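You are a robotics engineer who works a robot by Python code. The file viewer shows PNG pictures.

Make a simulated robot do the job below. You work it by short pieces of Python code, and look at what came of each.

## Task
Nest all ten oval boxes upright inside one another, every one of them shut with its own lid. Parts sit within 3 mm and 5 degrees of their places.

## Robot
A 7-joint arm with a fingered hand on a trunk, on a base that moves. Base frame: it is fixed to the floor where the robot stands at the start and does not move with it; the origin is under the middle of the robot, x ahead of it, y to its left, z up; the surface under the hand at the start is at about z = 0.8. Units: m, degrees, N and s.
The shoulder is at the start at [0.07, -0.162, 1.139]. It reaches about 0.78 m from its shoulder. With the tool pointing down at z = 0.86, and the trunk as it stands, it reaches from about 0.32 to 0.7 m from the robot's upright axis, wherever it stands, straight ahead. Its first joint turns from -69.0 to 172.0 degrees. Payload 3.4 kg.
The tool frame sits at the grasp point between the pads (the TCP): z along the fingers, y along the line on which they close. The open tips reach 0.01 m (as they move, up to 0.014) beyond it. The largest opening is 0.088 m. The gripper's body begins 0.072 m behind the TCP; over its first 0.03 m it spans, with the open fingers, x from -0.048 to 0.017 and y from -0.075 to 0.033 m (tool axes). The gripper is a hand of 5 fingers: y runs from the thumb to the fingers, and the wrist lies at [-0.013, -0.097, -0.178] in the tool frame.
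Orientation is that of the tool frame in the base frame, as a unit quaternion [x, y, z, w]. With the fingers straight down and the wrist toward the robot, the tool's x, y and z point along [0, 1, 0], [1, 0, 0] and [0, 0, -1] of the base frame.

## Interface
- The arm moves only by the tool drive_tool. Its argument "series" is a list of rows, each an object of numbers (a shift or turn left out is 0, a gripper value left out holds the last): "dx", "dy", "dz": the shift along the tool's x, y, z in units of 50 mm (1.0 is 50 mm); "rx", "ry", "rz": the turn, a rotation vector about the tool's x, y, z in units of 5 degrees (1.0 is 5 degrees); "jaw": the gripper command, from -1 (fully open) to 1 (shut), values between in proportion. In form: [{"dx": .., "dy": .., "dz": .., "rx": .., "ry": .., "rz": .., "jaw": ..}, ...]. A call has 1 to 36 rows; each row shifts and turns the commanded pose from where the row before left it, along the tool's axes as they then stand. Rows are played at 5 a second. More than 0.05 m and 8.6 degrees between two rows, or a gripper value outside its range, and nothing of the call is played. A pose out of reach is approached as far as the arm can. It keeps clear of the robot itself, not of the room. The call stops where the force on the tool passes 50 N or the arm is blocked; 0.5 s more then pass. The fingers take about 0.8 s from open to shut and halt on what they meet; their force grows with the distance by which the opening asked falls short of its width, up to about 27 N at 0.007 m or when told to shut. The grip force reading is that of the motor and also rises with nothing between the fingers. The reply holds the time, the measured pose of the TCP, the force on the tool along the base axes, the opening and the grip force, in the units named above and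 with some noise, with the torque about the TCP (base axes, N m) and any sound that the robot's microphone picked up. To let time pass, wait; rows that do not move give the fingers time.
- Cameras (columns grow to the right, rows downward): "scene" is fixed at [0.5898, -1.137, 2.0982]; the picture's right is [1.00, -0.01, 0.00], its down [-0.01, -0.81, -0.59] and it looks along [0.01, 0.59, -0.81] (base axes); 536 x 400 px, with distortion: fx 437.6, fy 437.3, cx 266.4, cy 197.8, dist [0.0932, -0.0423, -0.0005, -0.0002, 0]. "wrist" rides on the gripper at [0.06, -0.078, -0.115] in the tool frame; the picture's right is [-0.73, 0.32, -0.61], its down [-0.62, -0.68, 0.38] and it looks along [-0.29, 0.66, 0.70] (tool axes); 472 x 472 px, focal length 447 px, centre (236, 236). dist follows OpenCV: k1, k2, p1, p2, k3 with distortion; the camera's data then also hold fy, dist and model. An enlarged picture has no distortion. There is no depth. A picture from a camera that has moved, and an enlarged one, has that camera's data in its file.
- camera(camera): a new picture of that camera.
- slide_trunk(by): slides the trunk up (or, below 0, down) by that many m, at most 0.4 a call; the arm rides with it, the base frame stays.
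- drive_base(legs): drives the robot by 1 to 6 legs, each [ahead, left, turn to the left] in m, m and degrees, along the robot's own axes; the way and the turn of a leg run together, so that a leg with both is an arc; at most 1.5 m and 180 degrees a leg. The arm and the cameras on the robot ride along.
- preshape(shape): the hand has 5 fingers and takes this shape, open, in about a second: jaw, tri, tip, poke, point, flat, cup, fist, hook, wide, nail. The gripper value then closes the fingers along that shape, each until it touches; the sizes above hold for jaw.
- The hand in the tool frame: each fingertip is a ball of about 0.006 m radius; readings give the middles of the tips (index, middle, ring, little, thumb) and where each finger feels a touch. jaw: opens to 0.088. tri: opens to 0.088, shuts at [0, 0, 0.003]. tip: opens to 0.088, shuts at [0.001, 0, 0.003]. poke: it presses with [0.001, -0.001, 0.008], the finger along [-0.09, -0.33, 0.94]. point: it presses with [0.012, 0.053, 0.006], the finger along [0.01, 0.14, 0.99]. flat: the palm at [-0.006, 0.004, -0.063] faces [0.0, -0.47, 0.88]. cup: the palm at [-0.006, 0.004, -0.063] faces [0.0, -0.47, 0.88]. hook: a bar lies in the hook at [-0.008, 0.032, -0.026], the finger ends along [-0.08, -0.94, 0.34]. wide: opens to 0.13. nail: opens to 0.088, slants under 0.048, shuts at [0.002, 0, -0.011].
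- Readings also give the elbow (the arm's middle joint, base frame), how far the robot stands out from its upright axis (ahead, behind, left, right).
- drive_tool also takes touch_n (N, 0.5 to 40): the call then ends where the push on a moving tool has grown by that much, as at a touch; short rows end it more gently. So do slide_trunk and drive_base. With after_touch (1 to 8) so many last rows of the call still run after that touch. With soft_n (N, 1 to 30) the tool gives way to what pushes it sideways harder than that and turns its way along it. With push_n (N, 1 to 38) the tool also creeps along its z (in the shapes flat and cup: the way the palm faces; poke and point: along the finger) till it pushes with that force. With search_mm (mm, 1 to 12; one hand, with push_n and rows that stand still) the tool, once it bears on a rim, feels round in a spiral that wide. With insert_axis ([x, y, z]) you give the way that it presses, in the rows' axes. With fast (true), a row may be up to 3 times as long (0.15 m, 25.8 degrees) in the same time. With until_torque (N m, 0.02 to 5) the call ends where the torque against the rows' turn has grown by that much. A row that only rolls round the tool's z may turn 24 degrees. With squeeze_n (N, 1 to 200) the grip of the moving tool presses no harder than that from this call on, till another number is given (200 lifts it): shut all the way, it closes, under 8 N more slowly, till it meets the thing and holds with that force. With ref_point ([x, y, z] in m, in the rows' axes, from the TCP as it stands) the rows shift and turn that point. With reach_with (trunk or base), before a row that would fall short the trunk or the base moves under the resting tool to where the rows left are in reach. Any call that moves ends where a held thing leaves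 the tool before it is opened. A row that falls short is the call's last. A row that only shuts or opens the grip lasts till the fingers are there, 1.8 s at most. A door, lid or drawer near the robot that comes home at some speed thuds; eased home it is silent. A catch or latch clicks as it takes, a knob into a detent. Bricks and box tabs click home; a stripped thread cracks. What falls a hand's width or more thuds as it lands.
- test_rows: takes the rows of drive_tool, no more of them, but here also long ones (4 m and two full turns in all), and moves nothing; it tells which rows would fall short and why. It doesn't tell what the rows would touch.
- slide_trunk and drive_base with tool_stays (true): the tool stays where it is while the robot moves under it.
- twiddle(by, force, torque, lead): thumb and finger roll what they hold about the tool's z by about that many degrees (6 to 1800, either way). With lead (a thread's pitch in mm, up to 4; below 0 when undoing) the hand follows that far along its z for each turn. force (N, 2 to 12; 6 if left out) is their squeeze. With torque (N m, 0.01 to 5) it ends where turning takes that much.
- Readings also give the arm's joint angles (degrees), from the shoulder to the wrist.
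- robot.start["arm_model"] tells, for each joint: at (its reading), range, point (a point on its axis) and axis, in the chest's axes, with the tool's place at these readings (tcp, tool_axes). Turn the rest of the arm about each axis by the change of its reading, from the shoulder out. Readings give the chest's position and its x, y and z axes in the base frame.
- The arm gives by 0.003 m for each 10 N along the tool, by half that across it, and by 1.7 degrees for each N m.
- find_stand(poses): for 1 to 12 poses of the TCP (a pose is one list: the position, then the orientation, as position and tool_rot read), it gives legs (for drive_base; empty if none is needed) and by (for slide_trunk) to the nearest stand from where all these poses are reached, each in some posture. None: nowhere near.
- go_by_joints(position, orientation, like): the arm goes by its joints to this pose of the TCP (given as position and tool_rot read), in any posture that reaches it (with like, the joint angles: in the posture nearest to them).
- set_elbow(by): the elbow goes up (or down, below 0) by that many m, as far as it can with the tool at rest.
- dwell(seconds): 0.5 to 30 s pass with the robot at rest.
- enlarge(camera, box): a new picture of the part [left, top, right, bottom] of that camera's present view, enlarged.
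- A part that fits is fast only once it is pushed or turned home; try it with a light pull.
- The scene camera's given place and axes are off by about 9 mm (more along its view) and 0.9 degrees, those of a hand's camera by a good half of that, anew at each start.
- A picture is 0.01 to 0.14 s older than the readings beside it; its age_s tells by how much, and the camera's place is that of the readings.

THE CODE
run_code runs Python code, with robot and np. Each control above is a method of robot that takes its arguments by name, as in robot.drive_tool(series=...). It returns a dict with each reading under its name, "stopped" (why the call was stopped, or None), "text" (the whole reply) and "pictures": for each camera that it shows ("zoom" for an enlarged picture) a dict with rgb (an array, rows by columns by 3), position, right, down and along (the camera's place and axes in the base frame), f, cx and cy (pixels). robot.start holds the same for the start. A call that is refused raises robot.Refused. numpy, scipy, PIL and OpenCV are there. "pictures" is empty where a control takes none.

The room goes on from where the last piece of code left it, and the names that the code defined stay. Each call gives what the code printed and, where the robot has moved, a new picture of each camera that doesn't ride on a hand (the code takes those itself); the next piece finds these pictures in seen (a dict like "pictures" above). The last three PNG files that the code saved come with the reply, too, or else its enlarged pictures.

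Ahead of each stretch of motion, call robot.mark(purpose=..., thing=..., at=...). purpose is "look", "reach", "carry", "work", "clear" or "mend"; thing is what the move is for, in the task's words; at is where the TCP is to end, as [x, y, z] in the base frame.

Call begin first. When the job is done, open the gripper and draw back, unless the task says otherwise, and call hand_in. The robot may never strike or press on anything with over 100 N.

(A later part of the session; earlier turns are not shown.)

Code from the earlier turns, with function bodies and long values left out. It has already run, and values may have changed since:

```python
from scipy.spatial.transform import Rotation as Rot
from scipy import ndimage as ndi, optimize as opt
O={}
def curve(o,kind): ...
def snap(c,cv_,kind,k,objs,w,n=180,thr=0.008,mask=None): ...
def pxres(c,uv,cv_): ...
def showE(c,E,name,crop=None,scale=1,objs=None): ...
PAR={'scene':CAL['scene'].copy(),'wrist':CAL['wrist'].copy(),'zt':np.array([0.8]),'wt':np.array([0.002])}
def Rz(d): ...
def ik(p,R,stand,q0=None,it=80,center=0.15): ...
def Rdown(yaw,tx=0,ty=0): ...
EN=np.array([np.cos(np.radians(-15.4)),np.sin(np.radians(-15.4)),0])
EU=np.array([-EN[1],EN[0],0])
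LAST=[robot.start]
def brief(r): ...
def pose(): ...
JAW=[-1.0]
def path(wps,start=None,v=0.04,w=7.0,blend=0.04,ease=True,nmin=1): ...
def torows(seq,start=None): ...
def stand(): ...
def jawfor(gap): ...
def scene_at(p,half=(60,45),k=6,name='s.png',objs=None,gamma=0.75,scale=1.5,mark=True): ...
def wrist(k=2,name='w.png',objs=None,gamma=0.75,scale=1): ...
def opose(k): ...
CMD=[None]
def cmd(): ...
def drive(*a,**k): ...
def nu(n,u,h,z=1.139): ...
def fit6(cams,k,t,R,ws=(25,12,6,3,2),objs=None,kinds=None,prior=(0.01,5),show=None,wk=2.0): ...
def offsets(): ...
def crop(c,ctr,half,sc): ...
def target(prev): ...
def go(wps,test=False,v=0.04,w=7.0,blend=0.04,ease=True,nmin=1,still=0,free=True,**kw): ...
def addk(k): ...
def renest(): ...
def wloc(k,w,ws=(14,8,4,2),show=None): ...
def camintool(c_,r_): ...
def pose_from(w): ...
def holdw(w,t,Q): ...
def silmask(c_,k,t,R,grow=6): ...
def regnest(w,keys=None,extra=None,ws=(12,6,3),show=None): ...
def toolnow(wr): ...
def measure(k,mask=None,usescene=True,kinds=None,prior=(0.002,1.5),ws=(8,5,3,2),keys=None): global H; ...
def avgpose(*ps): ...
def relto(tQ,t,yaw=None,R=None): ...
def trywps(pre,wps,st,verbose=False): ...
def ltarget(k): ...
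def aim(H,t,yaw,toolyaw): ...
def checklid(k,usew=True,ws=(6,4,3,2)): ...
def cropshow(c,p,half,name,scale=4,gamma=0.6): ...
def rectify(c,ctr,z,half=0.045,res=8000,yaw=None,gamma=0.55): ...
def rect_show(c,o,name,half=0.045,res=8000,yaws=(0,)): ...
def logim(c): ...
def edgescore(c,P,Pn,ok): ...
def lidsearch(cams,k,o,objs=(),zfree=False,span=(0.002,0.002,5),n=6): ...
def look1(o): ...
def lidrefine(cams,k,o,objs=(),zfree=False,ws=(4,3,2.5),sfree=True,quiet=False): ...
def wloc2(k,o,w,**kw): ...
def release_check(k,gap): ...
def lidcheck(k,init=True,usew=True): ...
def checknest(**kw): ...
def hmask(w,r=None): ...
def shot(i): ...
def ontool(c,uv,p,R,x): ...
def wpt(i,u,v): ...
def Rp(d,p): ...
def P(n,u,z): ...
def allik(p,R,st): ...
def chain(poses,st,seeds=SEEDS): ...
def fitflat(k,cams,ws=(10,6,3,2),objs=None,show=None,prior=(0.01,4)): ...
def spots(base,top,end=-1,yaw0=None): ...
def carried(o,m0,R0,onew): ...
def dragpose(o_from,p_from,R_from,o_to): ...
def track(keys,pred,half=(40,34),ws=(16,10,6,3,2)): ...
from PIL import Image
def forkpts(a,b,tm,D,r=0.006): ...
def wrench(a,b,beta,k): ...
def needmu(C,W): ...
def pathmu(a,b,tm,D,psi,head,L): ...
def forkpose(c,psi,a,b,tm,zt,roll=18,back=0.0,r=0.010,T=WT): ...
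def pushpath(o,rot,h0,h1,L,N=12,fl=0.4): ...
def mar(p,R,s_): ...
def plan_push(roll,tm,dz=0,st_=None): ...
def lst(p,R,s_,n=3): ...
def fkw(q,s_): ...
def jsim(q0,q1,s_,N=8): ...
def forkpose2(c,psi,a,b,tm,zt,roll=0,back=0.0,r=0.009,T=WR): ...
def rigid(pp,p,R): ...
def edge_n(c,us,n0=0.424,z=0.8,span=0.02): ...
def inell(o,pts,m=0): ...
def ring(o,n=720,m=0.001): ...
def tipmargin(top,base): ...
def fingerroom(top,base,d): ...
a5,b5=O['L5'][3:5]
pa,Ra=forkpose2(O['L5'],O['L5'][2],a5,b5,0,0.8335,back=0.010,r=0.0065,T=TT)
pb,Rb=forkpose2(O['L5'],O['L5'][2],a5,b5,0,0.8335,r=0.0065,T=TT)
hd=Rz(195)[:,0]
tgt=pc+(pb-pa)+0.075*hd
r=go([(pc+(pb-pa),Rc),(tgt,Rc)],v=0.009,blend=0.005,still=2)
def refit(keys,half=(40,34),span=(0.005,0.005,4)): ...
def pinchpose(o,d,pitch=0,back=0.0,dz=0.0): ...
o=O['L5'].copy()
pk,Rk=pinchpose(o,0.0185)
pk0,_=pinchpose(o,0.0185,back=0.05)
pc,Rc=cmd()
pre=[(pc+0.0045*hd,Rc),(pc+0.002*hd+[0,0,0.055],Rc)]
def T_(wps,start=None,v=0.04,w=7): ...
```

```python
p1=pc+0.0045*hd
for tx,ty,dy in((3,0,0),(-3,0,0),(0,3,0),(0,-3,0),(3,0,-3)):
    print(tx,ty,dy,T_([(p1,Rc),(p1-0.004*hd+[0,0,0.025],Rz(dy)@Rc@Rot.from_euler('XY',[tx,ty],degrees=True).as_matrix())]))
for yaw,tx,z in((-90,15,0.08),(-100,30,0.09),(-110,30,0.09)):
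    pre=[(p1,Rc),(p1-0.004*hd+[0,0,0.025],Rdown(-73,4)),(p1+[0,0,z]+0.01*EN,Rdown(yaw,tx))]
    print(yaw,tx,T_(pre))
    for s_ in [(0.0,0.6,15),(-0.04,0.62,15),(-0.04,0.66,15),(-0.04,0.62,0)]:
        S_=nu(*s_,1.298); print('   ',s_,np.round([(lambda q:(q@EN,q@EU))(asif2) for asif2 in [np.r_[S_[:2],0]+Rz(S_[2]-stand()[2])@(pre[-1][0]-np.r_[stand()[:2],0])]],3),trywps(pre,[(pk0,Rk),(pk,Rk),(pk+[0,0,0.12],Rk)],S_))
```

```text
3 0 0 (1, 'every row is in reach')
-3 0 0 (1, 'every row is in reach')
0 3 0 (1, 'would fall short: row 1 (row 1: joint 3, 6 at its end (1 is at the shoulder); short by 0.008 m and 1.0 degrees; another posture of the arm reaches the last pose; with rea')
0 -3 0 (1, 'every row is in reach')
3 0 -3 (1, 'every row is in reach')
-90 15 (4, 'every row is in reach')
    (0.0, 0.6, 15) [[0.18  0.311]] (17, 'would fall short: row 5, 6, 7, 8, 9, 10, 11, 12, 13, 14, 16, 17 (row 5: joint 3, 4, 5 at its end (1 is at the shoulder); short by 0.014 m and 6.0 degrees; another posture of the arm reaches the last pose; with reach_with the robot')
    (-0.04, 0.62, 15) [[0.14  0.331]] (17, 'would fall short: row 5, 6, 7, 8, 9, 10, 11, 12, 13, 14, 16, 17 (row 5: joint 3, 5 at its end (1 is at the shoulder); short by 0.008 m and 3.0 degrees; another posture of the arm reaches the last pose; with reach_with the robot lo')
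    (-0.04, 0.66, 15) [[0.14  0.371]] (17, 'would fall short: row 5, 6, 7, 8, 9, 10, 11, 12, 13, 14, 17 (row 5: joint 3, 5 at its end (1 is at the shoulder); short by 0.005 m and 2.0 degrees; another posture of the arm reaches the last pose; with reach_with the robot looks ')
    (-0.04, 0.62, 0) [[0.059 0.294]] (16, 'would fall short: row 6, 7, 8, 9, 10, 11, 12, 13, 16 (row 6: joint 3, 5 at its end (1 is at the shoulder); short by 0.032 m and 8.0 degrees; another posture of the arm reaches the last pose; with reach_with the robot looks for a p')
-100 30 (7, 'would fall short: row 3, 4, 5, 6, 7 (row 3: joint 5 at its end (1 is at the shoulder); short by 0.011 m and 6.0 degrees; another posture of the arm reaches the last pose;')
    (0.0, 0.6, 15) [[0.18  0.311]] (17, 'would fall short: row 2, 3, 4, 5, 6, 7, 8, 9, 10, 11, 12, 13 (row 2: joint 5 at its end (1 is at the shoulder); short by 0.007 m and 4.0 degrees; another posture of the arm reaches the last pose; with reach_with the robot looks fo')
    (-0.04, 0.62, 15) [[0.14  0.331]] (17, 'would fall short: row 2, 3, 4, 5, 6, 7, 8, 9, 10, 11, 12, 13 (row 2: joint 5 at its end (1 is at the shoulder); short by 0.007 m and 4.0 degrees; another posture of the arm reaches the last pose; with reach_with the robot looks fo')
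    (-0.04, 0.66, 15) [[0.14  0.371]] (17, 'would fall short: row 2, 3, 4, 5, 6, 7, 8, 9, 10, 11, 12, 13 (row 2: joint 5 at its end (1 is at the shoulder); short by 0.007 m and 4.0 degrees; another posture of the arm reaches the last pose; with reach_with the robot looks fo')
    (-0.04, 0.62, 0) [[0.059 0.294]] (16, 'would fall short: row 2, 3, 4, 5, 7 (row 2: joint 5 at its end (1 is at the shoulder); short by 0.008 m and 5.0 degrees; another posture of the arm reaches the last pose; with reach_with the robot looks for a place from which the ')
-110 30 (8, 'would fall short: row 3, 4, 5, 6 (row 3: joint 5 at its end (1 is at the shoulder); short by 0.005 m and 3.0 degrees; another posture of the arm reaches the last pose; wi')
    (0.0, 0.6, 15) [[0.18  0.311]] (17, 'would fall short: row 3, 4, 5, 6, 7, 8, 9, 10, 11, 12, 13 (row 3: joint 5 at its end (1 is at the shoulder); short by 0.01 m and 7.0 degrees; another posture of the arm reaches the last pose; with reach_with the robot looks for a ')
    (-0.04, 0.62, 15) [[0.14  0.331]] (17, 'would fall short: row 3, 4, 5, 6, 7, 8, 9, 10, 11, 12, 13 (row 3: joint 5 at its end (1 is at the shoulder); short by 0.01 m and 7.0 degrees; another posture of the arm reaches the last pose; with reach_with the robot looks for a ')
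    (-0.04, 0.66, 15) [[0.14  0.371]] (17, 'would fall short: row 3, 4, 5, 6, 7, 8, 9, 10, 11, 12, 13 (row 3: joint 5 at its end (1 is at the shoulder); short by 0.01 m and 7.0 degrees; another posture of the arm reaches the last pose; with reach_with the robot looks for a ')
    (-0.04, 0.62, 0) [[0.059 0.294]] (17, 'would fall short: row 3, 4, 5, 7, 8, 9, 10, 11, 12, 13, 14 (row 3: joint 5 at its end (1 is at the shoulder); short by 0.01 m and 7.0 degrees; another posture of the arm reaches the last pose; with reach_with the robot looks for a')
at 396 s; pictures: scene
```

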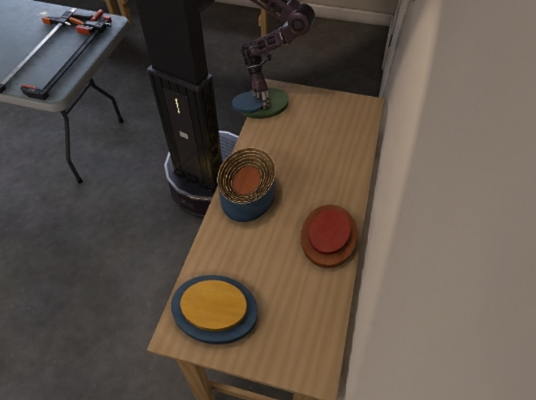

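```python
robot.mark(purpose='work',thing='lid 5: slide it to overhang',at=[float(x) for x in p1])
r=go([(p1,Rc@Rot.from_euler('X',0.5,degrees=True).as_matrix())],nmin=2,still=1)
robot.mark(purpose='clear',thing='lid 5',at=[float(x) for x in p1+[0,0,0.07]])
r=go([(p1-0.005*hd+[0,0,0.025],Rdown(-73,4)),(p1+[0,0,0.07]+0.01*EN,Rdown(-88,13))],v=0.025,blend=0.015,still=1)
O['L5'][:2]+=0.004*hd[:2]
c=refit(['L5','L8'],half=(46,34),span=None)
print('room %.1f tip margin %.1f'%(fingerroom(O['L5'],O['L8'],0.0185)*1e3,tipmargin(O['L5'],O['L8'])*1e3))
pk,Rk=pinchpose(O['L5'],0.0185); pk0,_=pinchpose(O['L5'],0.0185,back=0.06,dz=0.01)
qn=np.array(LAST[0]['joint angles'])
for s_ in [(-0.04,0.62,15),(-0.04,0.62,0),(-0.06,0.64,0)]:
    S_=nu(*s_,1.298); q1,e,m,_=ik(pk0,Rk,S_,q0=[0,65,-80,103,-70,-50,-45],center=0.1); print(s_,np.round(q1),e,m); jsim(qn,q1,S_,N=6)
```

```text
t 397.4 stop None p [0.5806, 0.3598, 0.8375] yaw -70.1 zaxis [-0.     0.014 -1.   ] F [-0.9, -0.8, 0.3] T [0.01, -0.01, 0.03] gap 0.0807 ff 0.1
   q [26.1, 71.7, -123.5, 130.2, -158.1, 81.4, 43.5] base [0.2861, 0.5246, 60.1] chest [0.2898, 0.5198, 1.2982] {"joints allow a turn about the tool's z of": [110.0, 0.0]}
   rows 3 err mm [ 0.7 -1.   0.6] deg [ 0.18 -0.23  0.06]
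t 399.2 stop None p [0.5893, 0.3581, 0.9055] yaw -88.0 zaxis [-0.014  0.224 -0.974] F [0.0, 0.1, 0.5] T [0.02, 0.01, 0.0] gap 0.0807 ff 0.2
   q [27.5, 97.1, -121.3, 142.6, -161.7, 61.7, 43.7] base [0.2861, 0.5246, 60.1] chest [0.2899, 0.5195, 1.2982] {"joints allow a turn about the tool's z of": [180.0, 0.0]}
   rows 7 err mm [-0.3 -0.  -1.4] deg [-0.02  0.34  0.12]
== L5 n 0.4133 u 0.4723 yaw 15.3; off plan -1.3 -0.6 mm 0.4 deg
== L8 n 0.4698 u 0.5098 yaw 20.8; off plan -0.0 0.1 mm -0.1 deg
room 9.1 tip margin 16.6
(-0.04, 0.62, 15) [-22.  73. -74. 103. -78. -61. -34.] 4.0095813338316637e-16 20.13267797776674
  tcp n 0.139 u 0.331 z 0.908 zax [ 0.1   0.2  -0.97] yaw -133 wrist [0.15 0.38 1.1 ] elbow [0.24 0.24 1.3 ]
  tcp n 0.100 u 0.373 z 0.882 zax [-0.1   0.44 -0.89] yaw -141 wrist [0.16 0.38 1.08] elbow [0.25 0.25 1.29]
  tcp n 0.093 u 0.427 z 0.869 zax [-0.11  0.68 -0.72] yaw -154 wrist [0.17 0.37 1.05] elbow [0.26 0.25 1.27]
  tcp n 0.121 u 0.475 z 0.859 zax [ 0.08  0.85 -0.53] yaw -171 wrist [0.17 0.36 1.02] elbow [0.25 0.25 1.24]
  tcp n 0.181 u 0.496 z 0.850 zax [ 0.37  0.87 -0.34] yaw 169 wrist [0.17 0.35 0.99] elbow [0.25 0.25 1.22]
  tcp n 0.252 u 0.475 z 0.844 zax [ 0.66  0.74 -0.16] yaw 148 wrist [0.16 0.34 0.97] elbow [0.23 0.25 1.2 ]
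  tcp n 0.309 u 0.409 z 0.849 zax [0.86 0.51 0.  ] yaw 105 wrist [0.15 0.33 0.95] elbow [0.22 0.25 1.19]
(-0.04, 0.62, 0) [ -6.  72. -75. 105. -77. -43. -44.] 2.396591411302075e-16 38.47205525869442
  tcp n 0.058 u 0.294 z 0.908 zax [ 0.15  0.17 -0.97] yaw -148 wrist [0.09 0.34 1.1 ] elbow [0.13 0.18 1.3 ]
  tcp n 0.045 u 0.344 z 0.881 zax [ 0.02  0.44 -0.9 ] yaw -153 wrist [0.1  0.34 1.08] elbow [0.14 0.18 1.28]
  tcp n 0.059 u 0.399 z 0.865 zax [ 0.04  0.68 -0.73] yaw -162 wrist [0.11 0.33 1.05] elbow [0.15 0.19 1.26]
  tcp n 0.103 u 0.447 z 0.857 zax [ 0.2   0.83 -0.53] yaw -175 wrist [0.13 0.33 1.02] elbow [0.16 0.19 1.24]
  tcp n 0.170 u 0.471 z 0.852 zax [ 0.44  0.84 -0.32] yaw 167 wrist [0.14 0.33 1.  ] elbow [0.16 0.2  1.22]
  tcp n 0.246 u 0.459 z 0.850 zax [ 0.68  0.72 -0.14] yaw 147 wrist [0.14 0.33 0.97] elbow [0.15 0.2  1.2 ]
  tcp n 0.309 u 0.409 z 0.849 zax [ 0.86  0.51 -0.  ] yaw 105 wrist [0.15 0.33 0.95] elbow [0.14 0.21 1.18]
(-0.06, 0.64, 0) [ -4.  74. -75. 102. -81. -40. -37.] 1.1757896267689172e-16 41.24295642671566
  tcp n 0.038 u 0.314 z 0.908 zax [ 0.15  0.17 -0.97] yaw -148 wrist [0.07 0.36 1.1 ] elbow [0.11 0.2  1.3 ]
  tcp n 0.030 u 0.357 z 0.879 zax [ 0.03  0.42 -0.91] yaw -153 wrist [0.08 0.35 1.08] elbow [0.12 0.2  1.29]
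  tcp n 0.048 u 0.405 z 0.859 zax [ 0.06  0.64 -0.77] yaw -161 wrist [0.1  0.35 1.05] elbow [0.13 0.21 1.27]
  tcp n 0.094 u 0.447 z 0.847 zax [ 0.22  0.79 -0.58] yaw -173 wrist [0.11 0.34 1.02] elbow [0.14 0.21 1.25]
  tcp n 0.163 u 0.468 z 0.842 zax [ 0.45  0.81 -0.37] yaw 172 wrist [0.13 0.34 0.99] elbow [0.14 0.22 1.23]
  tcp n 0.241 u 0.457 z 0.842 zax [ 0.68  0.71 -0.17] yaw 154 wrist [0.14 0.33 0.97] elbow [0.13 0.22 1.21]
  tcp n 0.309 u 0.409 z 0.849 zax [0.86 0.51 0.  ] yaw 105 wrist [0.15 0.33 0.95] elbow [0.12 0.22 1.19]
at 400 s; pictures: scene, s.png
```

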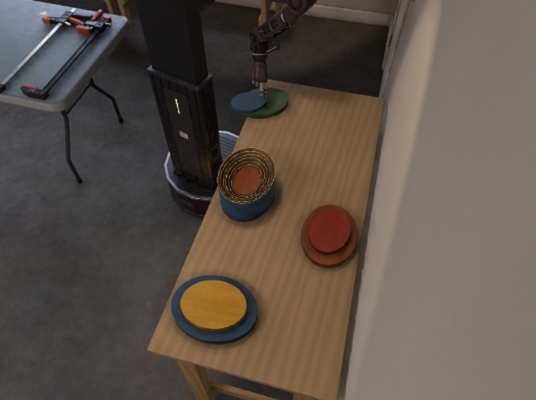

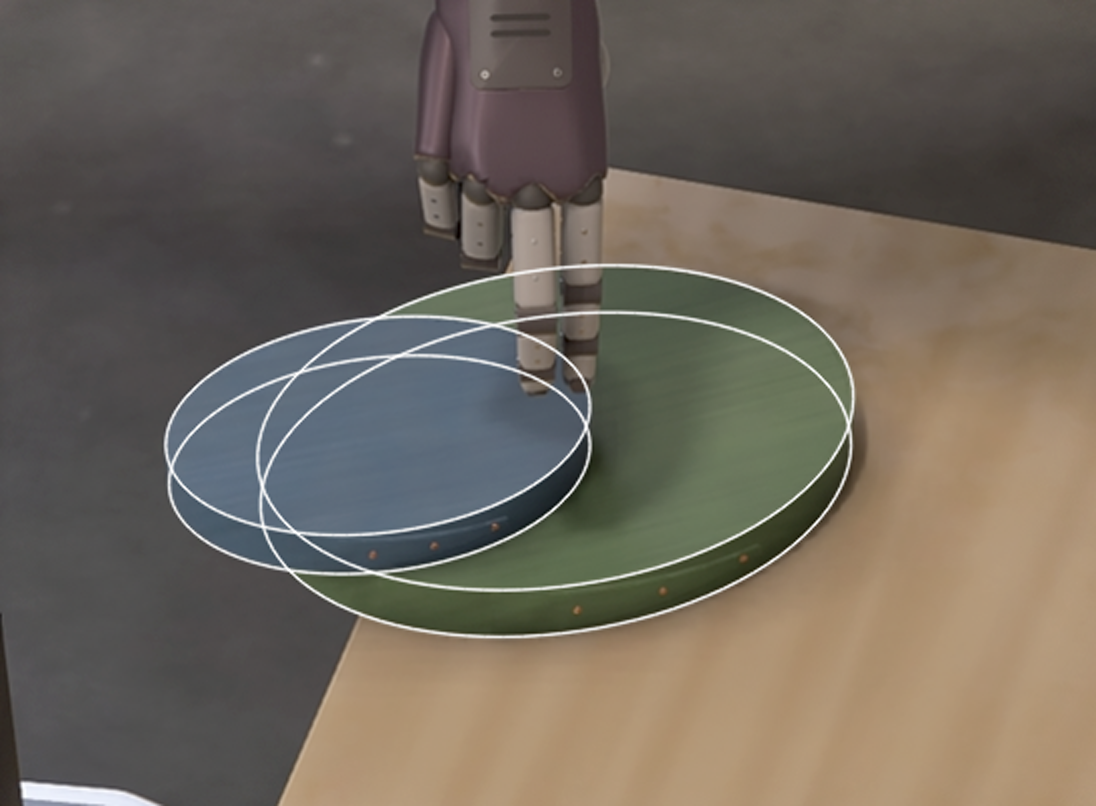

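```python
robot.mark(purpose='reach',thing='lid 5',at=[float(x) for x in pk])
r=drive(*nu(-0.04,0.62,0)[:3])
pk0,_=pinchpose(O['L5'],0.0185,back=0.06,dz=0.003)
q1,e,m,_=ik(pk0,Rk,stand(),q0=[0,65,-80,103,-70,-50,-45],center=0.1); print(np.round(q1),e,m)
def gj(p,R,like):
    r=brief(robot.go_by_joints(position=[float(x) for x in p],orientation=[float(x) for x in Rot.from_matrix(R).as_quat()],like=[float(x) for x in like])); CMD[0]=None; return r
if not r['stopped']:
    r=gj(pk0,Rk,q1); print(r['fingertips'], pose()[0]-pk0)
    cw=wrist(name='w.png',objs={k:O[k] for k in('L5','L8')})
    c=scene_at(pk,half=(50,40),name='s.png',objs={k:O[k] for k in('L5','L8')},scale=1.5)
```

```text
t 403.8 stop None p [0.1307, 0.2674, 0.9076] yaw -148.4 zaxis [ 0.186  0.121 -0.975] F [-0.6, 0.1, -0.2] T [0.0, 0.03, -0.02] gap 0.0807 ff 0.1
   q [27.5, 97.1, -121.3, 142.5, -161.7, 61.7, 43.7] base [0.1245, 0.6085, -0.3] chest [0.1242, 0.6067, 1.2971] 
[ -6.  71. -75. 104. -77. -42. -44.] 2.653498700424597e-16 39.39965051392111
t 406.5 stop None p [0.4061, 0.3138, 0.8424] yaw 97.6 zaxis [0.965 0.262 0.   ] F [-0.1, -0.1, 0.0] T [0.0, 0.0, 0.02] gap 0.0807 ff 0.0
   q [-6.4, 71.2, -74.2, 104.1, -77.2, -41.7, -44.3] base [0.1245, 0.6085, -0.3] chest [0.1244, 0.6085, 1.2977] 
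[[0.0067, 0.0488, 0.0026], [-0.0078, 0.0501, 0.0048], [-0.0203, -0.0052, -0.0465], [-0.0319, -0.0072, -0.0508], [0.0007, -0.0514, 0.0009]] [-0.00015599  0.00154571  0.00055563]
at 412 s; pictures: scene, w.png, s.png
```

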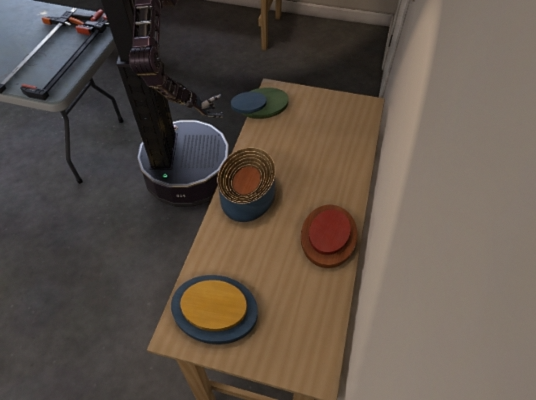

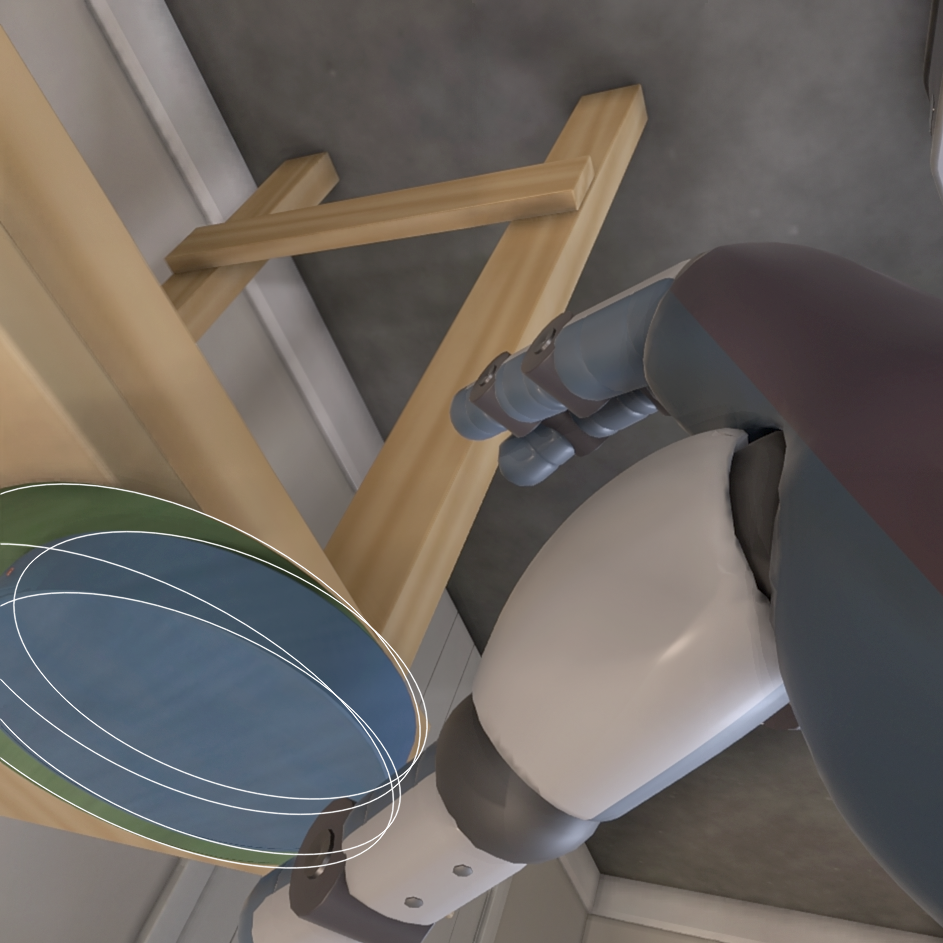

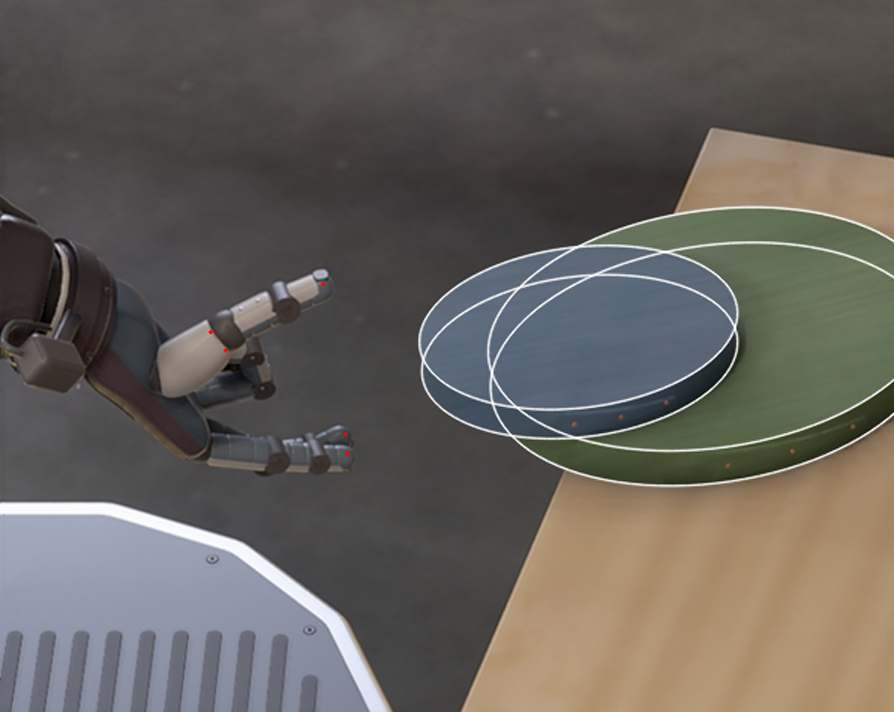

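```python
def regobj(w,keys,ws=(14,8,4,2.5),show=None,kinds=('to','bo'),prior=(0.15,0.002)):
    """move the wrist camera so that it sees these lids as the model has them"""
    base=dict(w); objs={k:O[k] for k in keys}
    def mk(p):
        o=dict(base); Q=Rot.from_rotvec(np.radians(p[:3])).as_matrix(); o['position']=base['position']+p[3:]
        for a in('right','down','along'): o[a]=Q@base[a]
        return o
    p=np.zeros(6)
    for w_ in ws:
        cc=mk(p); obs=[(k,kd,snap(cc,curve(O[k],kd),kd,k,objs,w_)) for k in keys for kd in kinds]; obs=[x for x in obs if len(x[2])]; fs=max(w_/4,1)
        f=lambda p:np.concatenate([pxres(mk(p),uv,curve(O[k],kd)) for k,kd,uv in obs])
        def g(p): r=f(p); return np.r_[np.sign(r)*fs*np.sqrt(np.log1p((r/fs)**2))/3,p[:3]/prior[0],p[3:]/prior[1]]
        p=opt.least_squares(g,p,x_scale=[.1]*3+[.001]*3).x
    r=f(p); print('reg deg',np.round(p[:3],2),'mm',np.round(p[3:]*1000,1),'inl',int((np.abs(r)<1.5).sum()),'/',len(r))
    out=mk(p)
    if show:
        v=dict(out); v['rgb']=(255*(out['rgb']/255.)**.75).astype(np.uint8); showE(v,{},show,objs=objs)
    return out
cw['mask']=hmask(cw)
wr=regobj(cw,['L5','L8'],show='w.png'); pt,Rt=toolnow(wr); print('true - read',np.round((pt-pose()[0])*1e3,1),'true - cmd target',np.round((pt-pk0)*1e3,1),np.round(np.degrees(Rot.from_matrix(Rt@Rk.T).as_rotvec()),2))
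```

```text
reg deg [0.05 0.06 0.07] mm [-1.2  1.4 -0.5] inl 192 / 213
true - read [-0.9 -0.6 -1.2] true - cmd target [-1.1  1.  -0.7] [ 0.11  0.02 -0.06]
at 412 s; pictures: w.png
```

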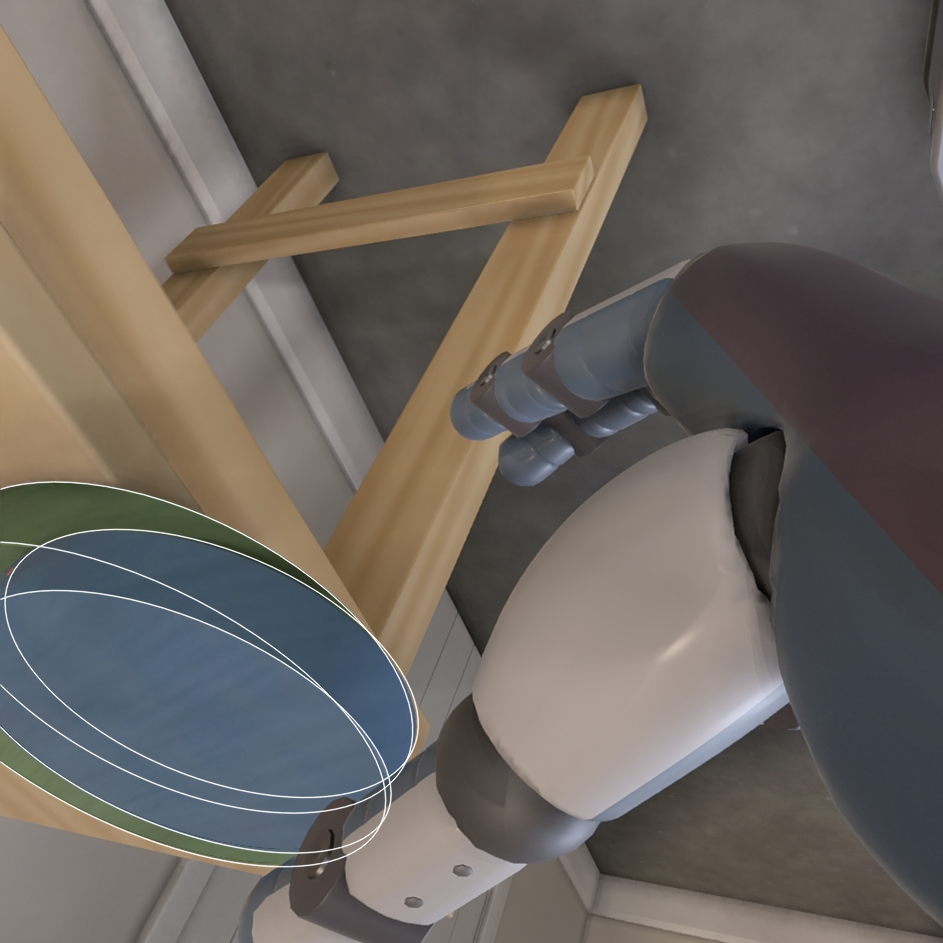

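```python
CMD[0]=(pk0,Rk); corr=-(pt-pk0)*0.7
r=go([(pk+corr,Rk,jawfor(0.052))],v=0.014,still=2); print(r['fingertips'],r.get('touch'))
cw=wrist(name=None); cw['mask']=hmask(cw); wr=regobj(cw,['L5','L8'],show='w.png'); pt,Rt=toolnow(wr); print('true - target (tool axes)',np.round(Rk.T@(pt-pk)*1e3,1),np.round(np.degrees(Rot.from_matrix(Rt@Rk.T).as_rotvec()),2))
c=scene_at(pk,half=(36,28),name='s.png',objs={k:O[k] for k in('L5',)},scale=2)
```

```text
t 415.8 stop None p [0.4654, 0.3274, 0.8394] yaw 116.0 zaxis [ 0.965  0.261 -0.001] F [0.0, 0.1, -0.4] T [-0.02, 0.04, 0.01] gap 0.0534 ff 2.0
   q [0.6, 67.4, -71.2, 102.3, -66.9, -33.9, -52.9] base [0.1245, 0.6085, -0.3] chest [0.1247, 0.6086, 1.2977] {'mean force': [0.12, 0.39, 0.04], "joints allow a turn about the tool's z of": [10.0, -120.0]}
   rows 9 err mm [ 0.5 -0.   0.1] deg [ 0.16  0.08 -0.23]
[[0.0067, 0.0348, 0.0033], [-0.0075, 0.0315, 0.0028], [-0.0203, -0.0052, -0.0465], [-0.0288, -0.0062, -0.0521], [-0.0007, -0.0298, 0.0026]] None
reg deg [0.06 0.08 0.01] mm [-0.7  1.  -1.3] inl 188 / 201
true - target (tool axes) [-0.1  0.4 -0.8] [ 0.2   0.06 -0.06]
at 416 s; pictures: scene, w.png, s.png
```

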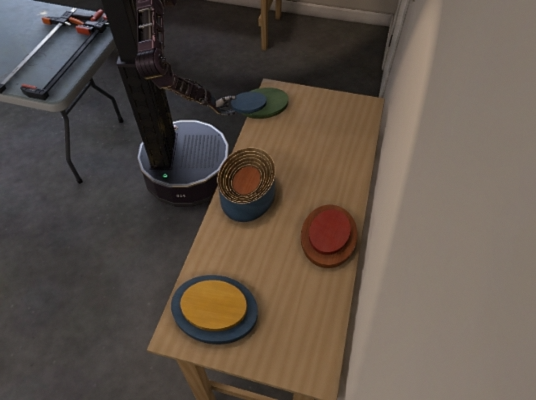

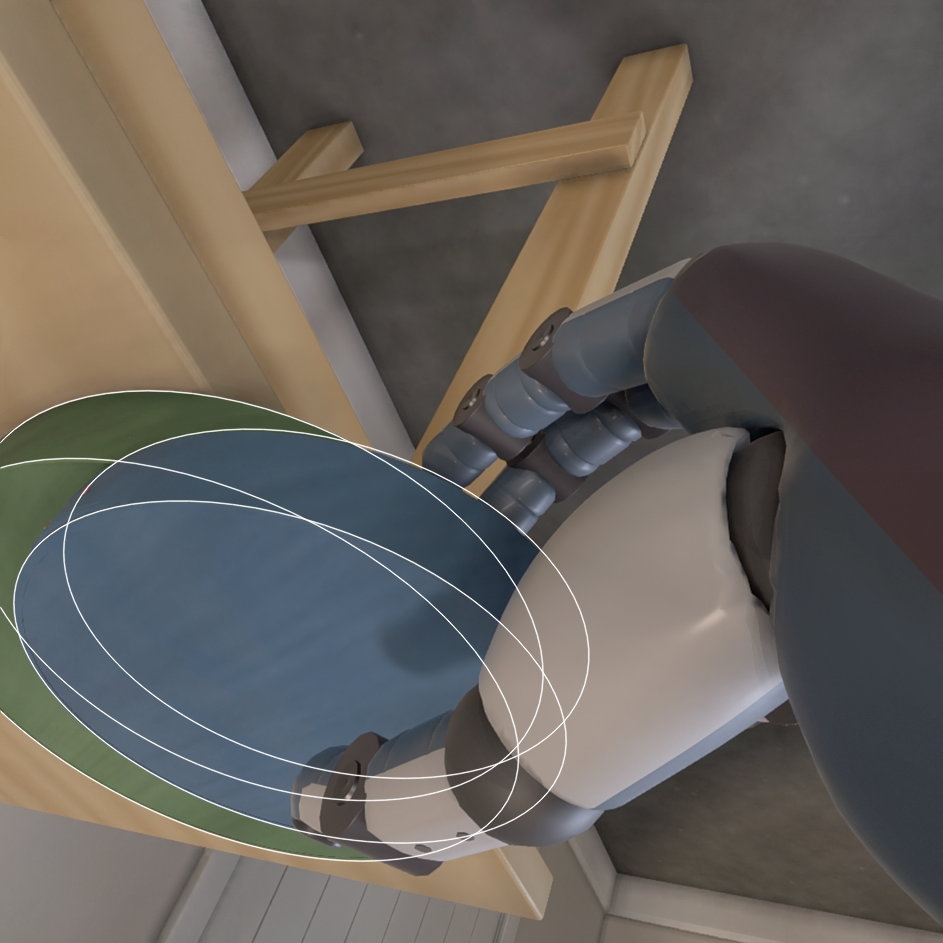

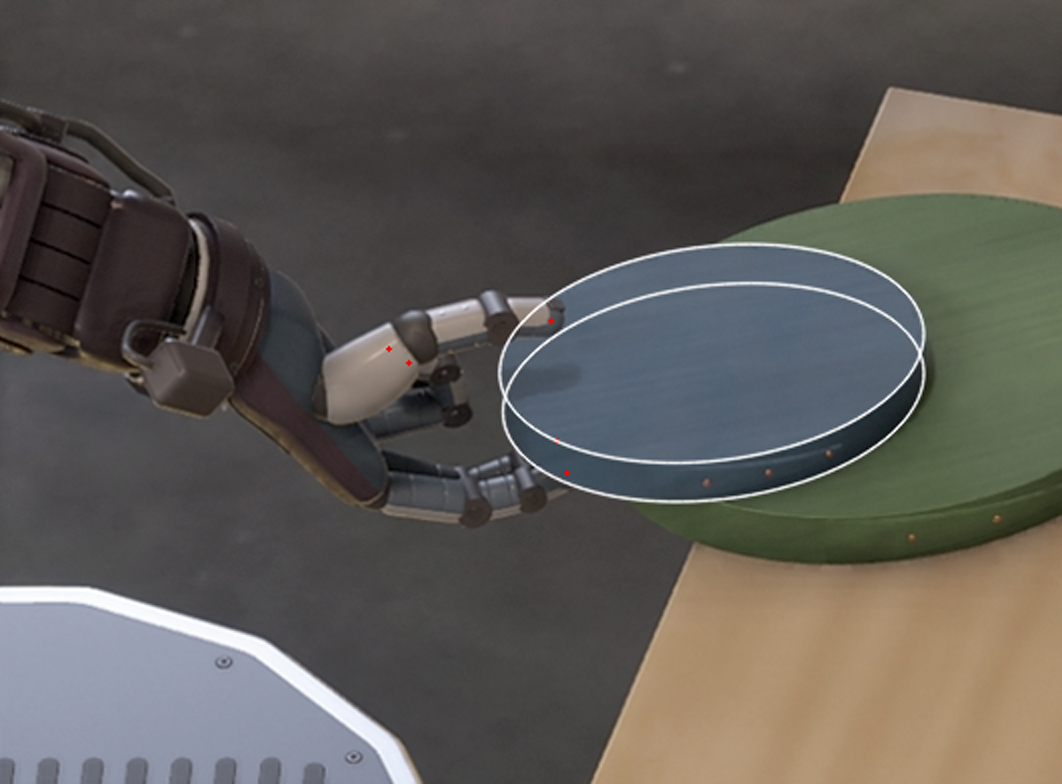

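```python
robot.mark(purpose='reach',thing='lid 5',at=[float(x) for x in pk])
r=robot.drive_tool(series=[dict(jaw=jawfor(g)) for g in(0.036,0.022,0.012)]+[dict(jaw=1.0),dict(jaw=1.0)],squeeze_n=200); JAW[0]=1; brief(r); print(r['fingertips'])
cw=wrist(name='w.png',objs={k:O[k] for k in('L5',)})
c=scene_at(pk+0.04*Rk[:,2],half=(40,28),name='s.png',objs={k:O[k] for k in('L5',)},scale=2)
```

```text
t 418.2 stop None p [0.4644, 0.3281, 0.8399] yaw 43.1 zaxis [0.965 0.263 0.008] F [0.4, -0.3, 1.9] T [0.08, -0.2, 0.04] gap 0.0098 ff 27.3
   q [0.5, 67.3, -71.1, 102.2, -67.8, -34.1, -52.1] base [0.1245, 0.6085, -0.3] chest [0.1244, 0.6087, 1.2977] {'mean force': [-0.12, 0.1, 0.56], 'touch': [[0.008, 0.0157, -0.0132], [-0.0117, 0.0011, 0.0003], None, None, [-0.0004, -0.0019, 0.0003]], "joints allow a turn about the tool's z of": [10.0, -120.0]}
[[0.0062, 0.01, 0.0017], [-0.0094, 0.0056, 0.0], [-0.0213, -0.0066, -0.0517], [-0.0301, -0.0066, -0.057], [0.0, -0.005, -0.0009]]
at 418 s; pictures: scene, w.png, s.png
```

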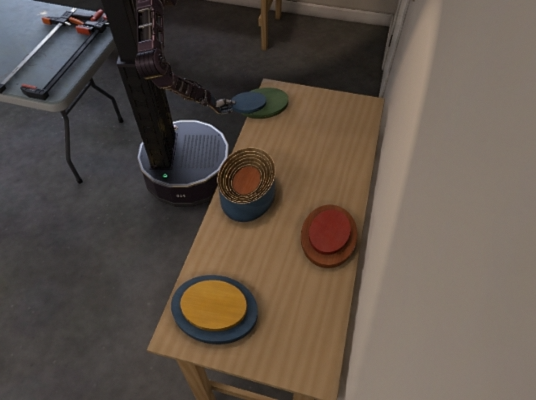

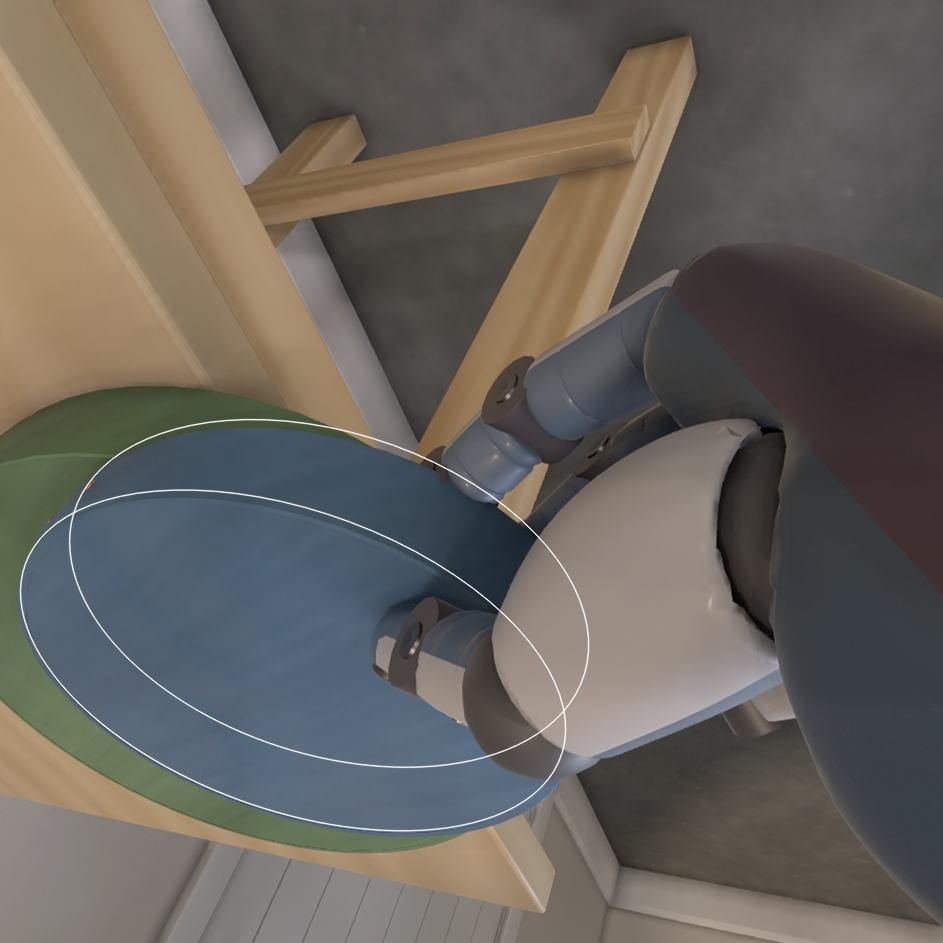

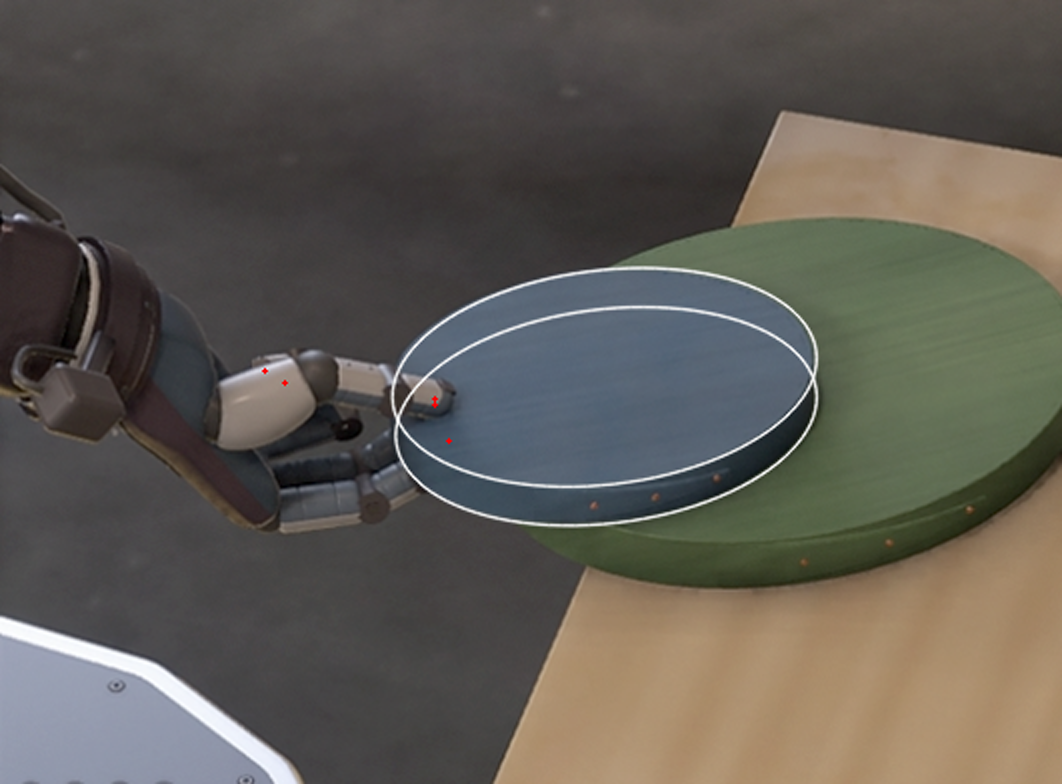

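```python
def bp(w,uv,x):
    p,R=pose_from(w); d=w['along']+(uv[0]-w['cx'])/w['f']*w['right']+(uv[1]-w['cy'])/w['f']*w['down']
    o=R.T@(w['position']-p); d=R.T@d; return np.round((o+d*(x-o[0])/d[0])*1e3,1)
for x in (0.011,0.013,0.015):
    print(x,'shut PIP',bp(cw,(507,385),x),'DIP',bp(cw,(437,463),x),'| 53: PIP',bp(cw,(545,340),x),'DIP',bp(cw,(475,402),x),'| open PIP',bp(cw,(545,343),x),'DIP',bp(cw,(488,378),x))
print('tips',bp(cw,(447,457),0.0065),bp(cw,(474,413),0.0065))
Z=robot.enlarge(camera='wrist',box=[190,130,350,290])['pictures']['zoom']['rgb']
Image.fromarray((255*(Z/255.)**.6).astype(np.uint8)).resize((944,944),Image.LANCZOS).save('z.png')
cw['mask']=hmask(cw); t,Q=fit6([cw],'L5',*opose('L5'),ws=(8,4,2),prior=(0.003,2),show=['w.png']); H=holdw(cw,t,Q); print(np.round(H[0]*1e3,1),np.round(H[1],3)); print('apex top',np.round((H[0]+H[1]@[-a5,0,0.0182])*1e3,1),'apex bottom',np.round((H[0]+H[1]@[-a5,0,0])*1e3,1))
```

```text
0.011 shut PIP [ 11.   42.2 -14.7] DIP [11.  29.3  0.3] | 53: PIP [ 11.   50.4 -22.2] DIP [11.  45.1 -3.4] | open PIP [ 11.   48.9 -22.8] DIP [11.  52.5 -3.9]
0.013 shut PIP [ 13.   36.5 -19.5] DIP [13.  24.2 -5.2] | 53: PIP [ 13.   44.3 -26.7] DIP [13.  39.3 -8.8] | open PIP [ 13.   43.  -27.2] DIP [13.  46.3 -9.3]
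0.015 shut PIP [ 15.   30.8 -24.4] DIP [ 15.   19.1 -10.8] | 53: PIP [ 15.   38.3 -31.2] DIP [ 15.   33.5 -14.1] | open PIP [ 15.   37.  -31.7] DIP [ 15.   40.2 -14.6]
tips [ 6.5 40.3  9. ] [ 6.5 52.7  6.2]
fit L5 t [0.5241 0.346  0.8232] yaw 13.5 up [ 0.    -0.002  1.   ] tilt 0.1 inl 123 / 127 cam gap [0. 0. 0.]
[-0.8 18.1 63.8] [[ 0.032 -0.999 -0.001]
 [ 0.008  0.002 -1.   ]
 [ 0.999  0.032  0.008]]
apex top [ -3.4  -0.7 -13.8] apex bottom [ -3.3  17.5 -13.9]
at 418 s; pictures: z.png, w.png
```

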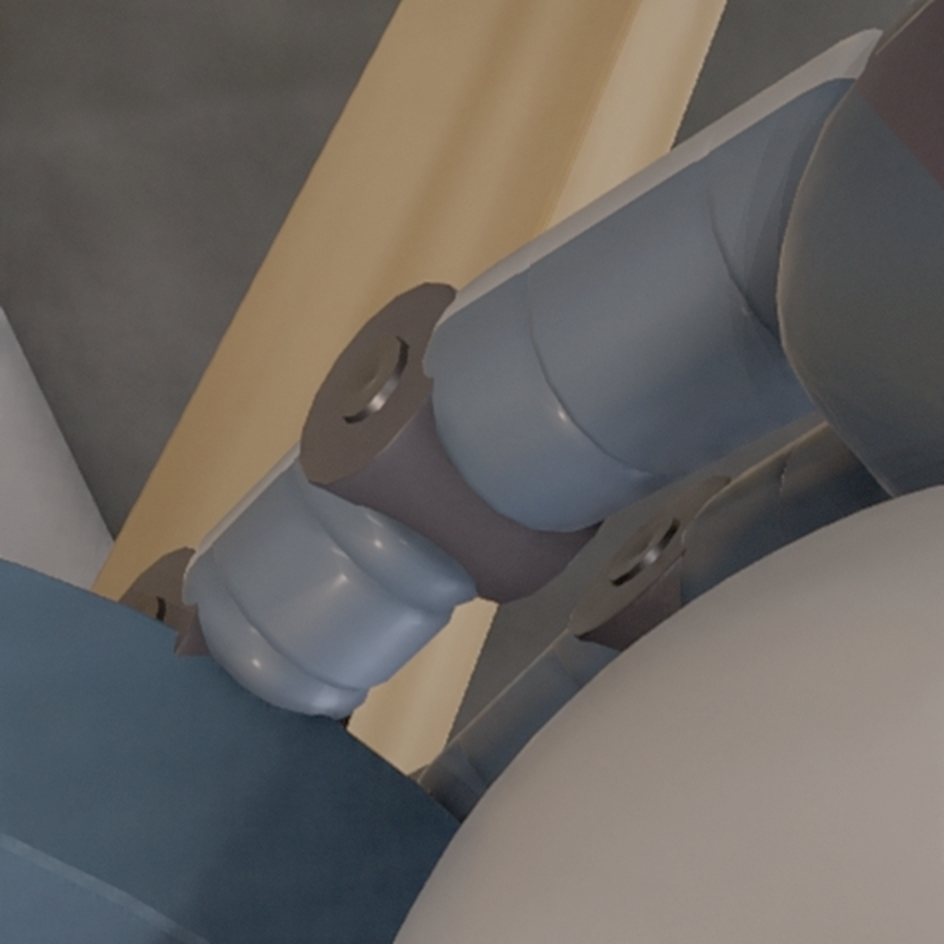

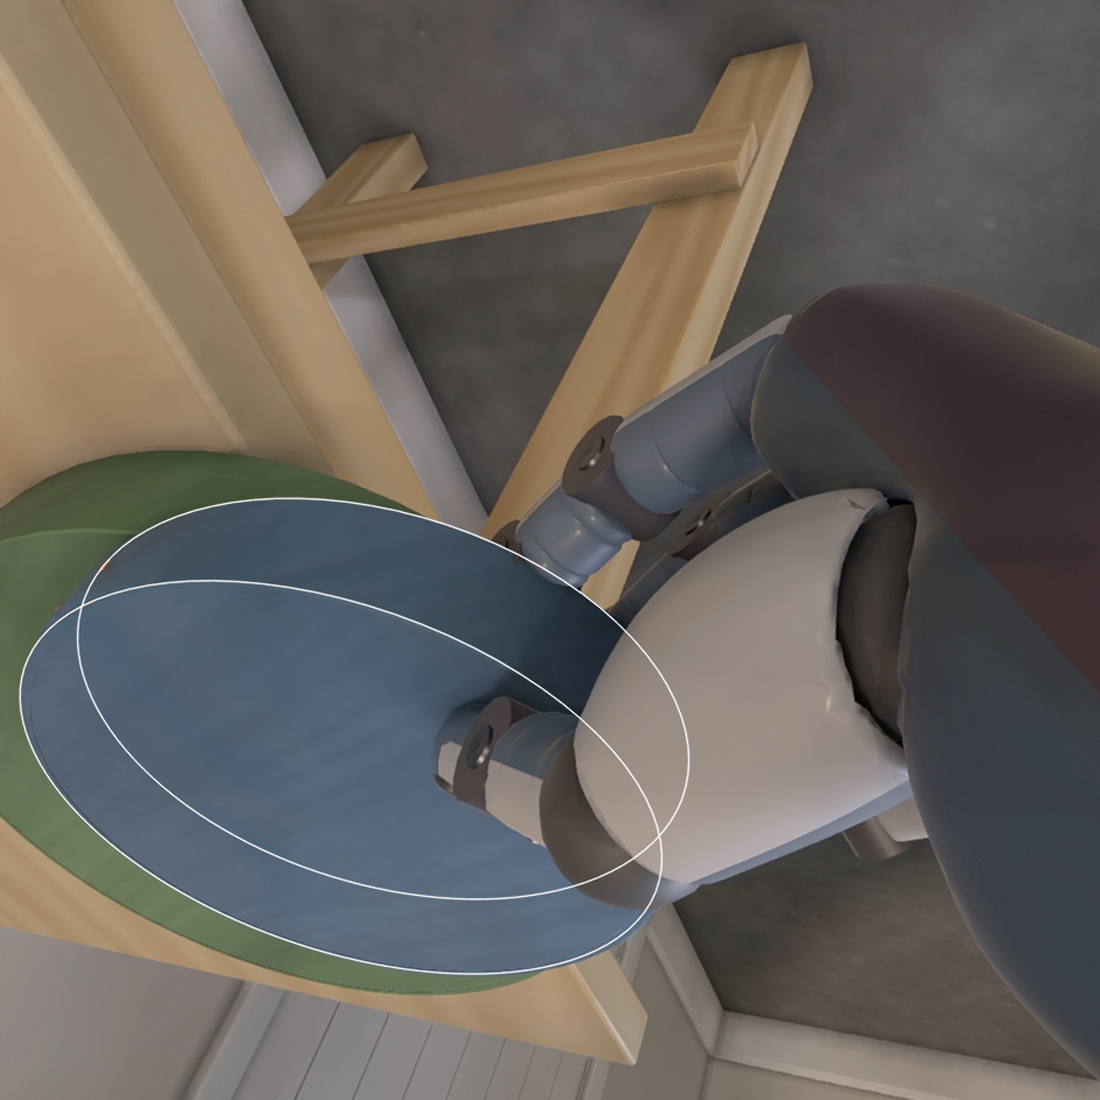

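```python
pc,Rc=cmd()
robot.mark(purpose='carry',thing='lid 5',at=[float(x) for x in P(0.543,-0.045,0.93)])
r=go([(pc+[0,0,0.05],Rc)],v=0.012,still=2); print(r['fingertips'],r.get('touch'))
def inhand(k,H0,ws=(30,14,6,3,2),prior=(0.004,6),show='w.png',kinds=None):
    w=wrist(name=None); w['mask']=hmask(w); p,R=pose_from(w); t,Q=fit6([w],k,p+R@H0[0],R@H0[1],ws=ws,prior=prior,show=[show] if show else None,kinds=kinds); Hn=holdw(w,t,Q); a,b,h=PAR['s'+k]
    sg=np.sign(Hn[1][2,0]); ax=Hn[1][:,0]*sg
    print('in hand: apex top',np.round((Hn[0]+Hn[1]@[-a*sg,0,h])*1e3,1),'sag %.1f yaw %.1f roll %.1f'%(np.degrees(np.arctan2(ax[1],ax[2])),np.degrees(np.arctan2(ax[0],ax[2])),np.degrees(np.arcsin(Hn[1][0,2]))))
    return Hn
def sagged(H,b):
    Q=Rot.from_euler('X',-b,degrees=True).as_matrix(); return Q@H[0],Q@H[1]
cw=wrist(name='w0.png')
c=scene_at(pose()[0]+0.04*Rk[:,2],half=(40,32),name='s.png',objs={k:O[k] for k in('L8',)},scale=2)
H1=inhand('L5',sagged(H,6))
```

```text
t 420.1 stop None p [0.4649, 0.3267, 0.8902] yaw 124.2 zaxis [ 0.965  0.262 -0.001] F [0.4, -0.6, 0.6] T [-0.02, -0.01, 0.02] gap 0.0083 ff 26.8
   q [1.0, 75.4, -70.7, 114.3, -58.4, -35.9, -59.8] base [0.1245, 0.6085, -0.3] chest [0.1247, 0.6085, 1.2977] {'mean force': [0.15, 0.33, 0.09], 'touch': [[0.0055, 0.0028, 0.0019], [-0.0043, 0.0028, 0.0044], None, None, [0.0013, -0.0018, -0.0006]], "joints allow a turn about the tool's z of": [10.0, -150.0]}
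   rows 9 err mm [-0.3 -0.7  0.8] deg [ 0.11  0.09 -0.02]
[[0.0054, 0.0058, 0.0013], [-0.0076, 0.0069, 0.0009], [-0.0214, -0.0036, -0.0543], [-0.0304, -0.0057, -0.0594], [0.0006, -0.0048, 0.0004]] [[0.0055, 0.0028, 0.0019], [-0.0043, 0.0028, 0.0044], None, None, [0.0013, -0.0018, -0.0006]]
fit L5 t [0.5269 0.3407 0.8582] yaw 16.0 up [0.163 0.09  0.983] tilt 10.7 inl 96 / 130 cam gap [ 0. -0. -0.]
in hand: apex top [ 2.9 -0.6 -9. ] sag 10.4 yaw -0.8 roll -2.7
at 420 s; pictures: scene, w0.png, s.png, w.png
```

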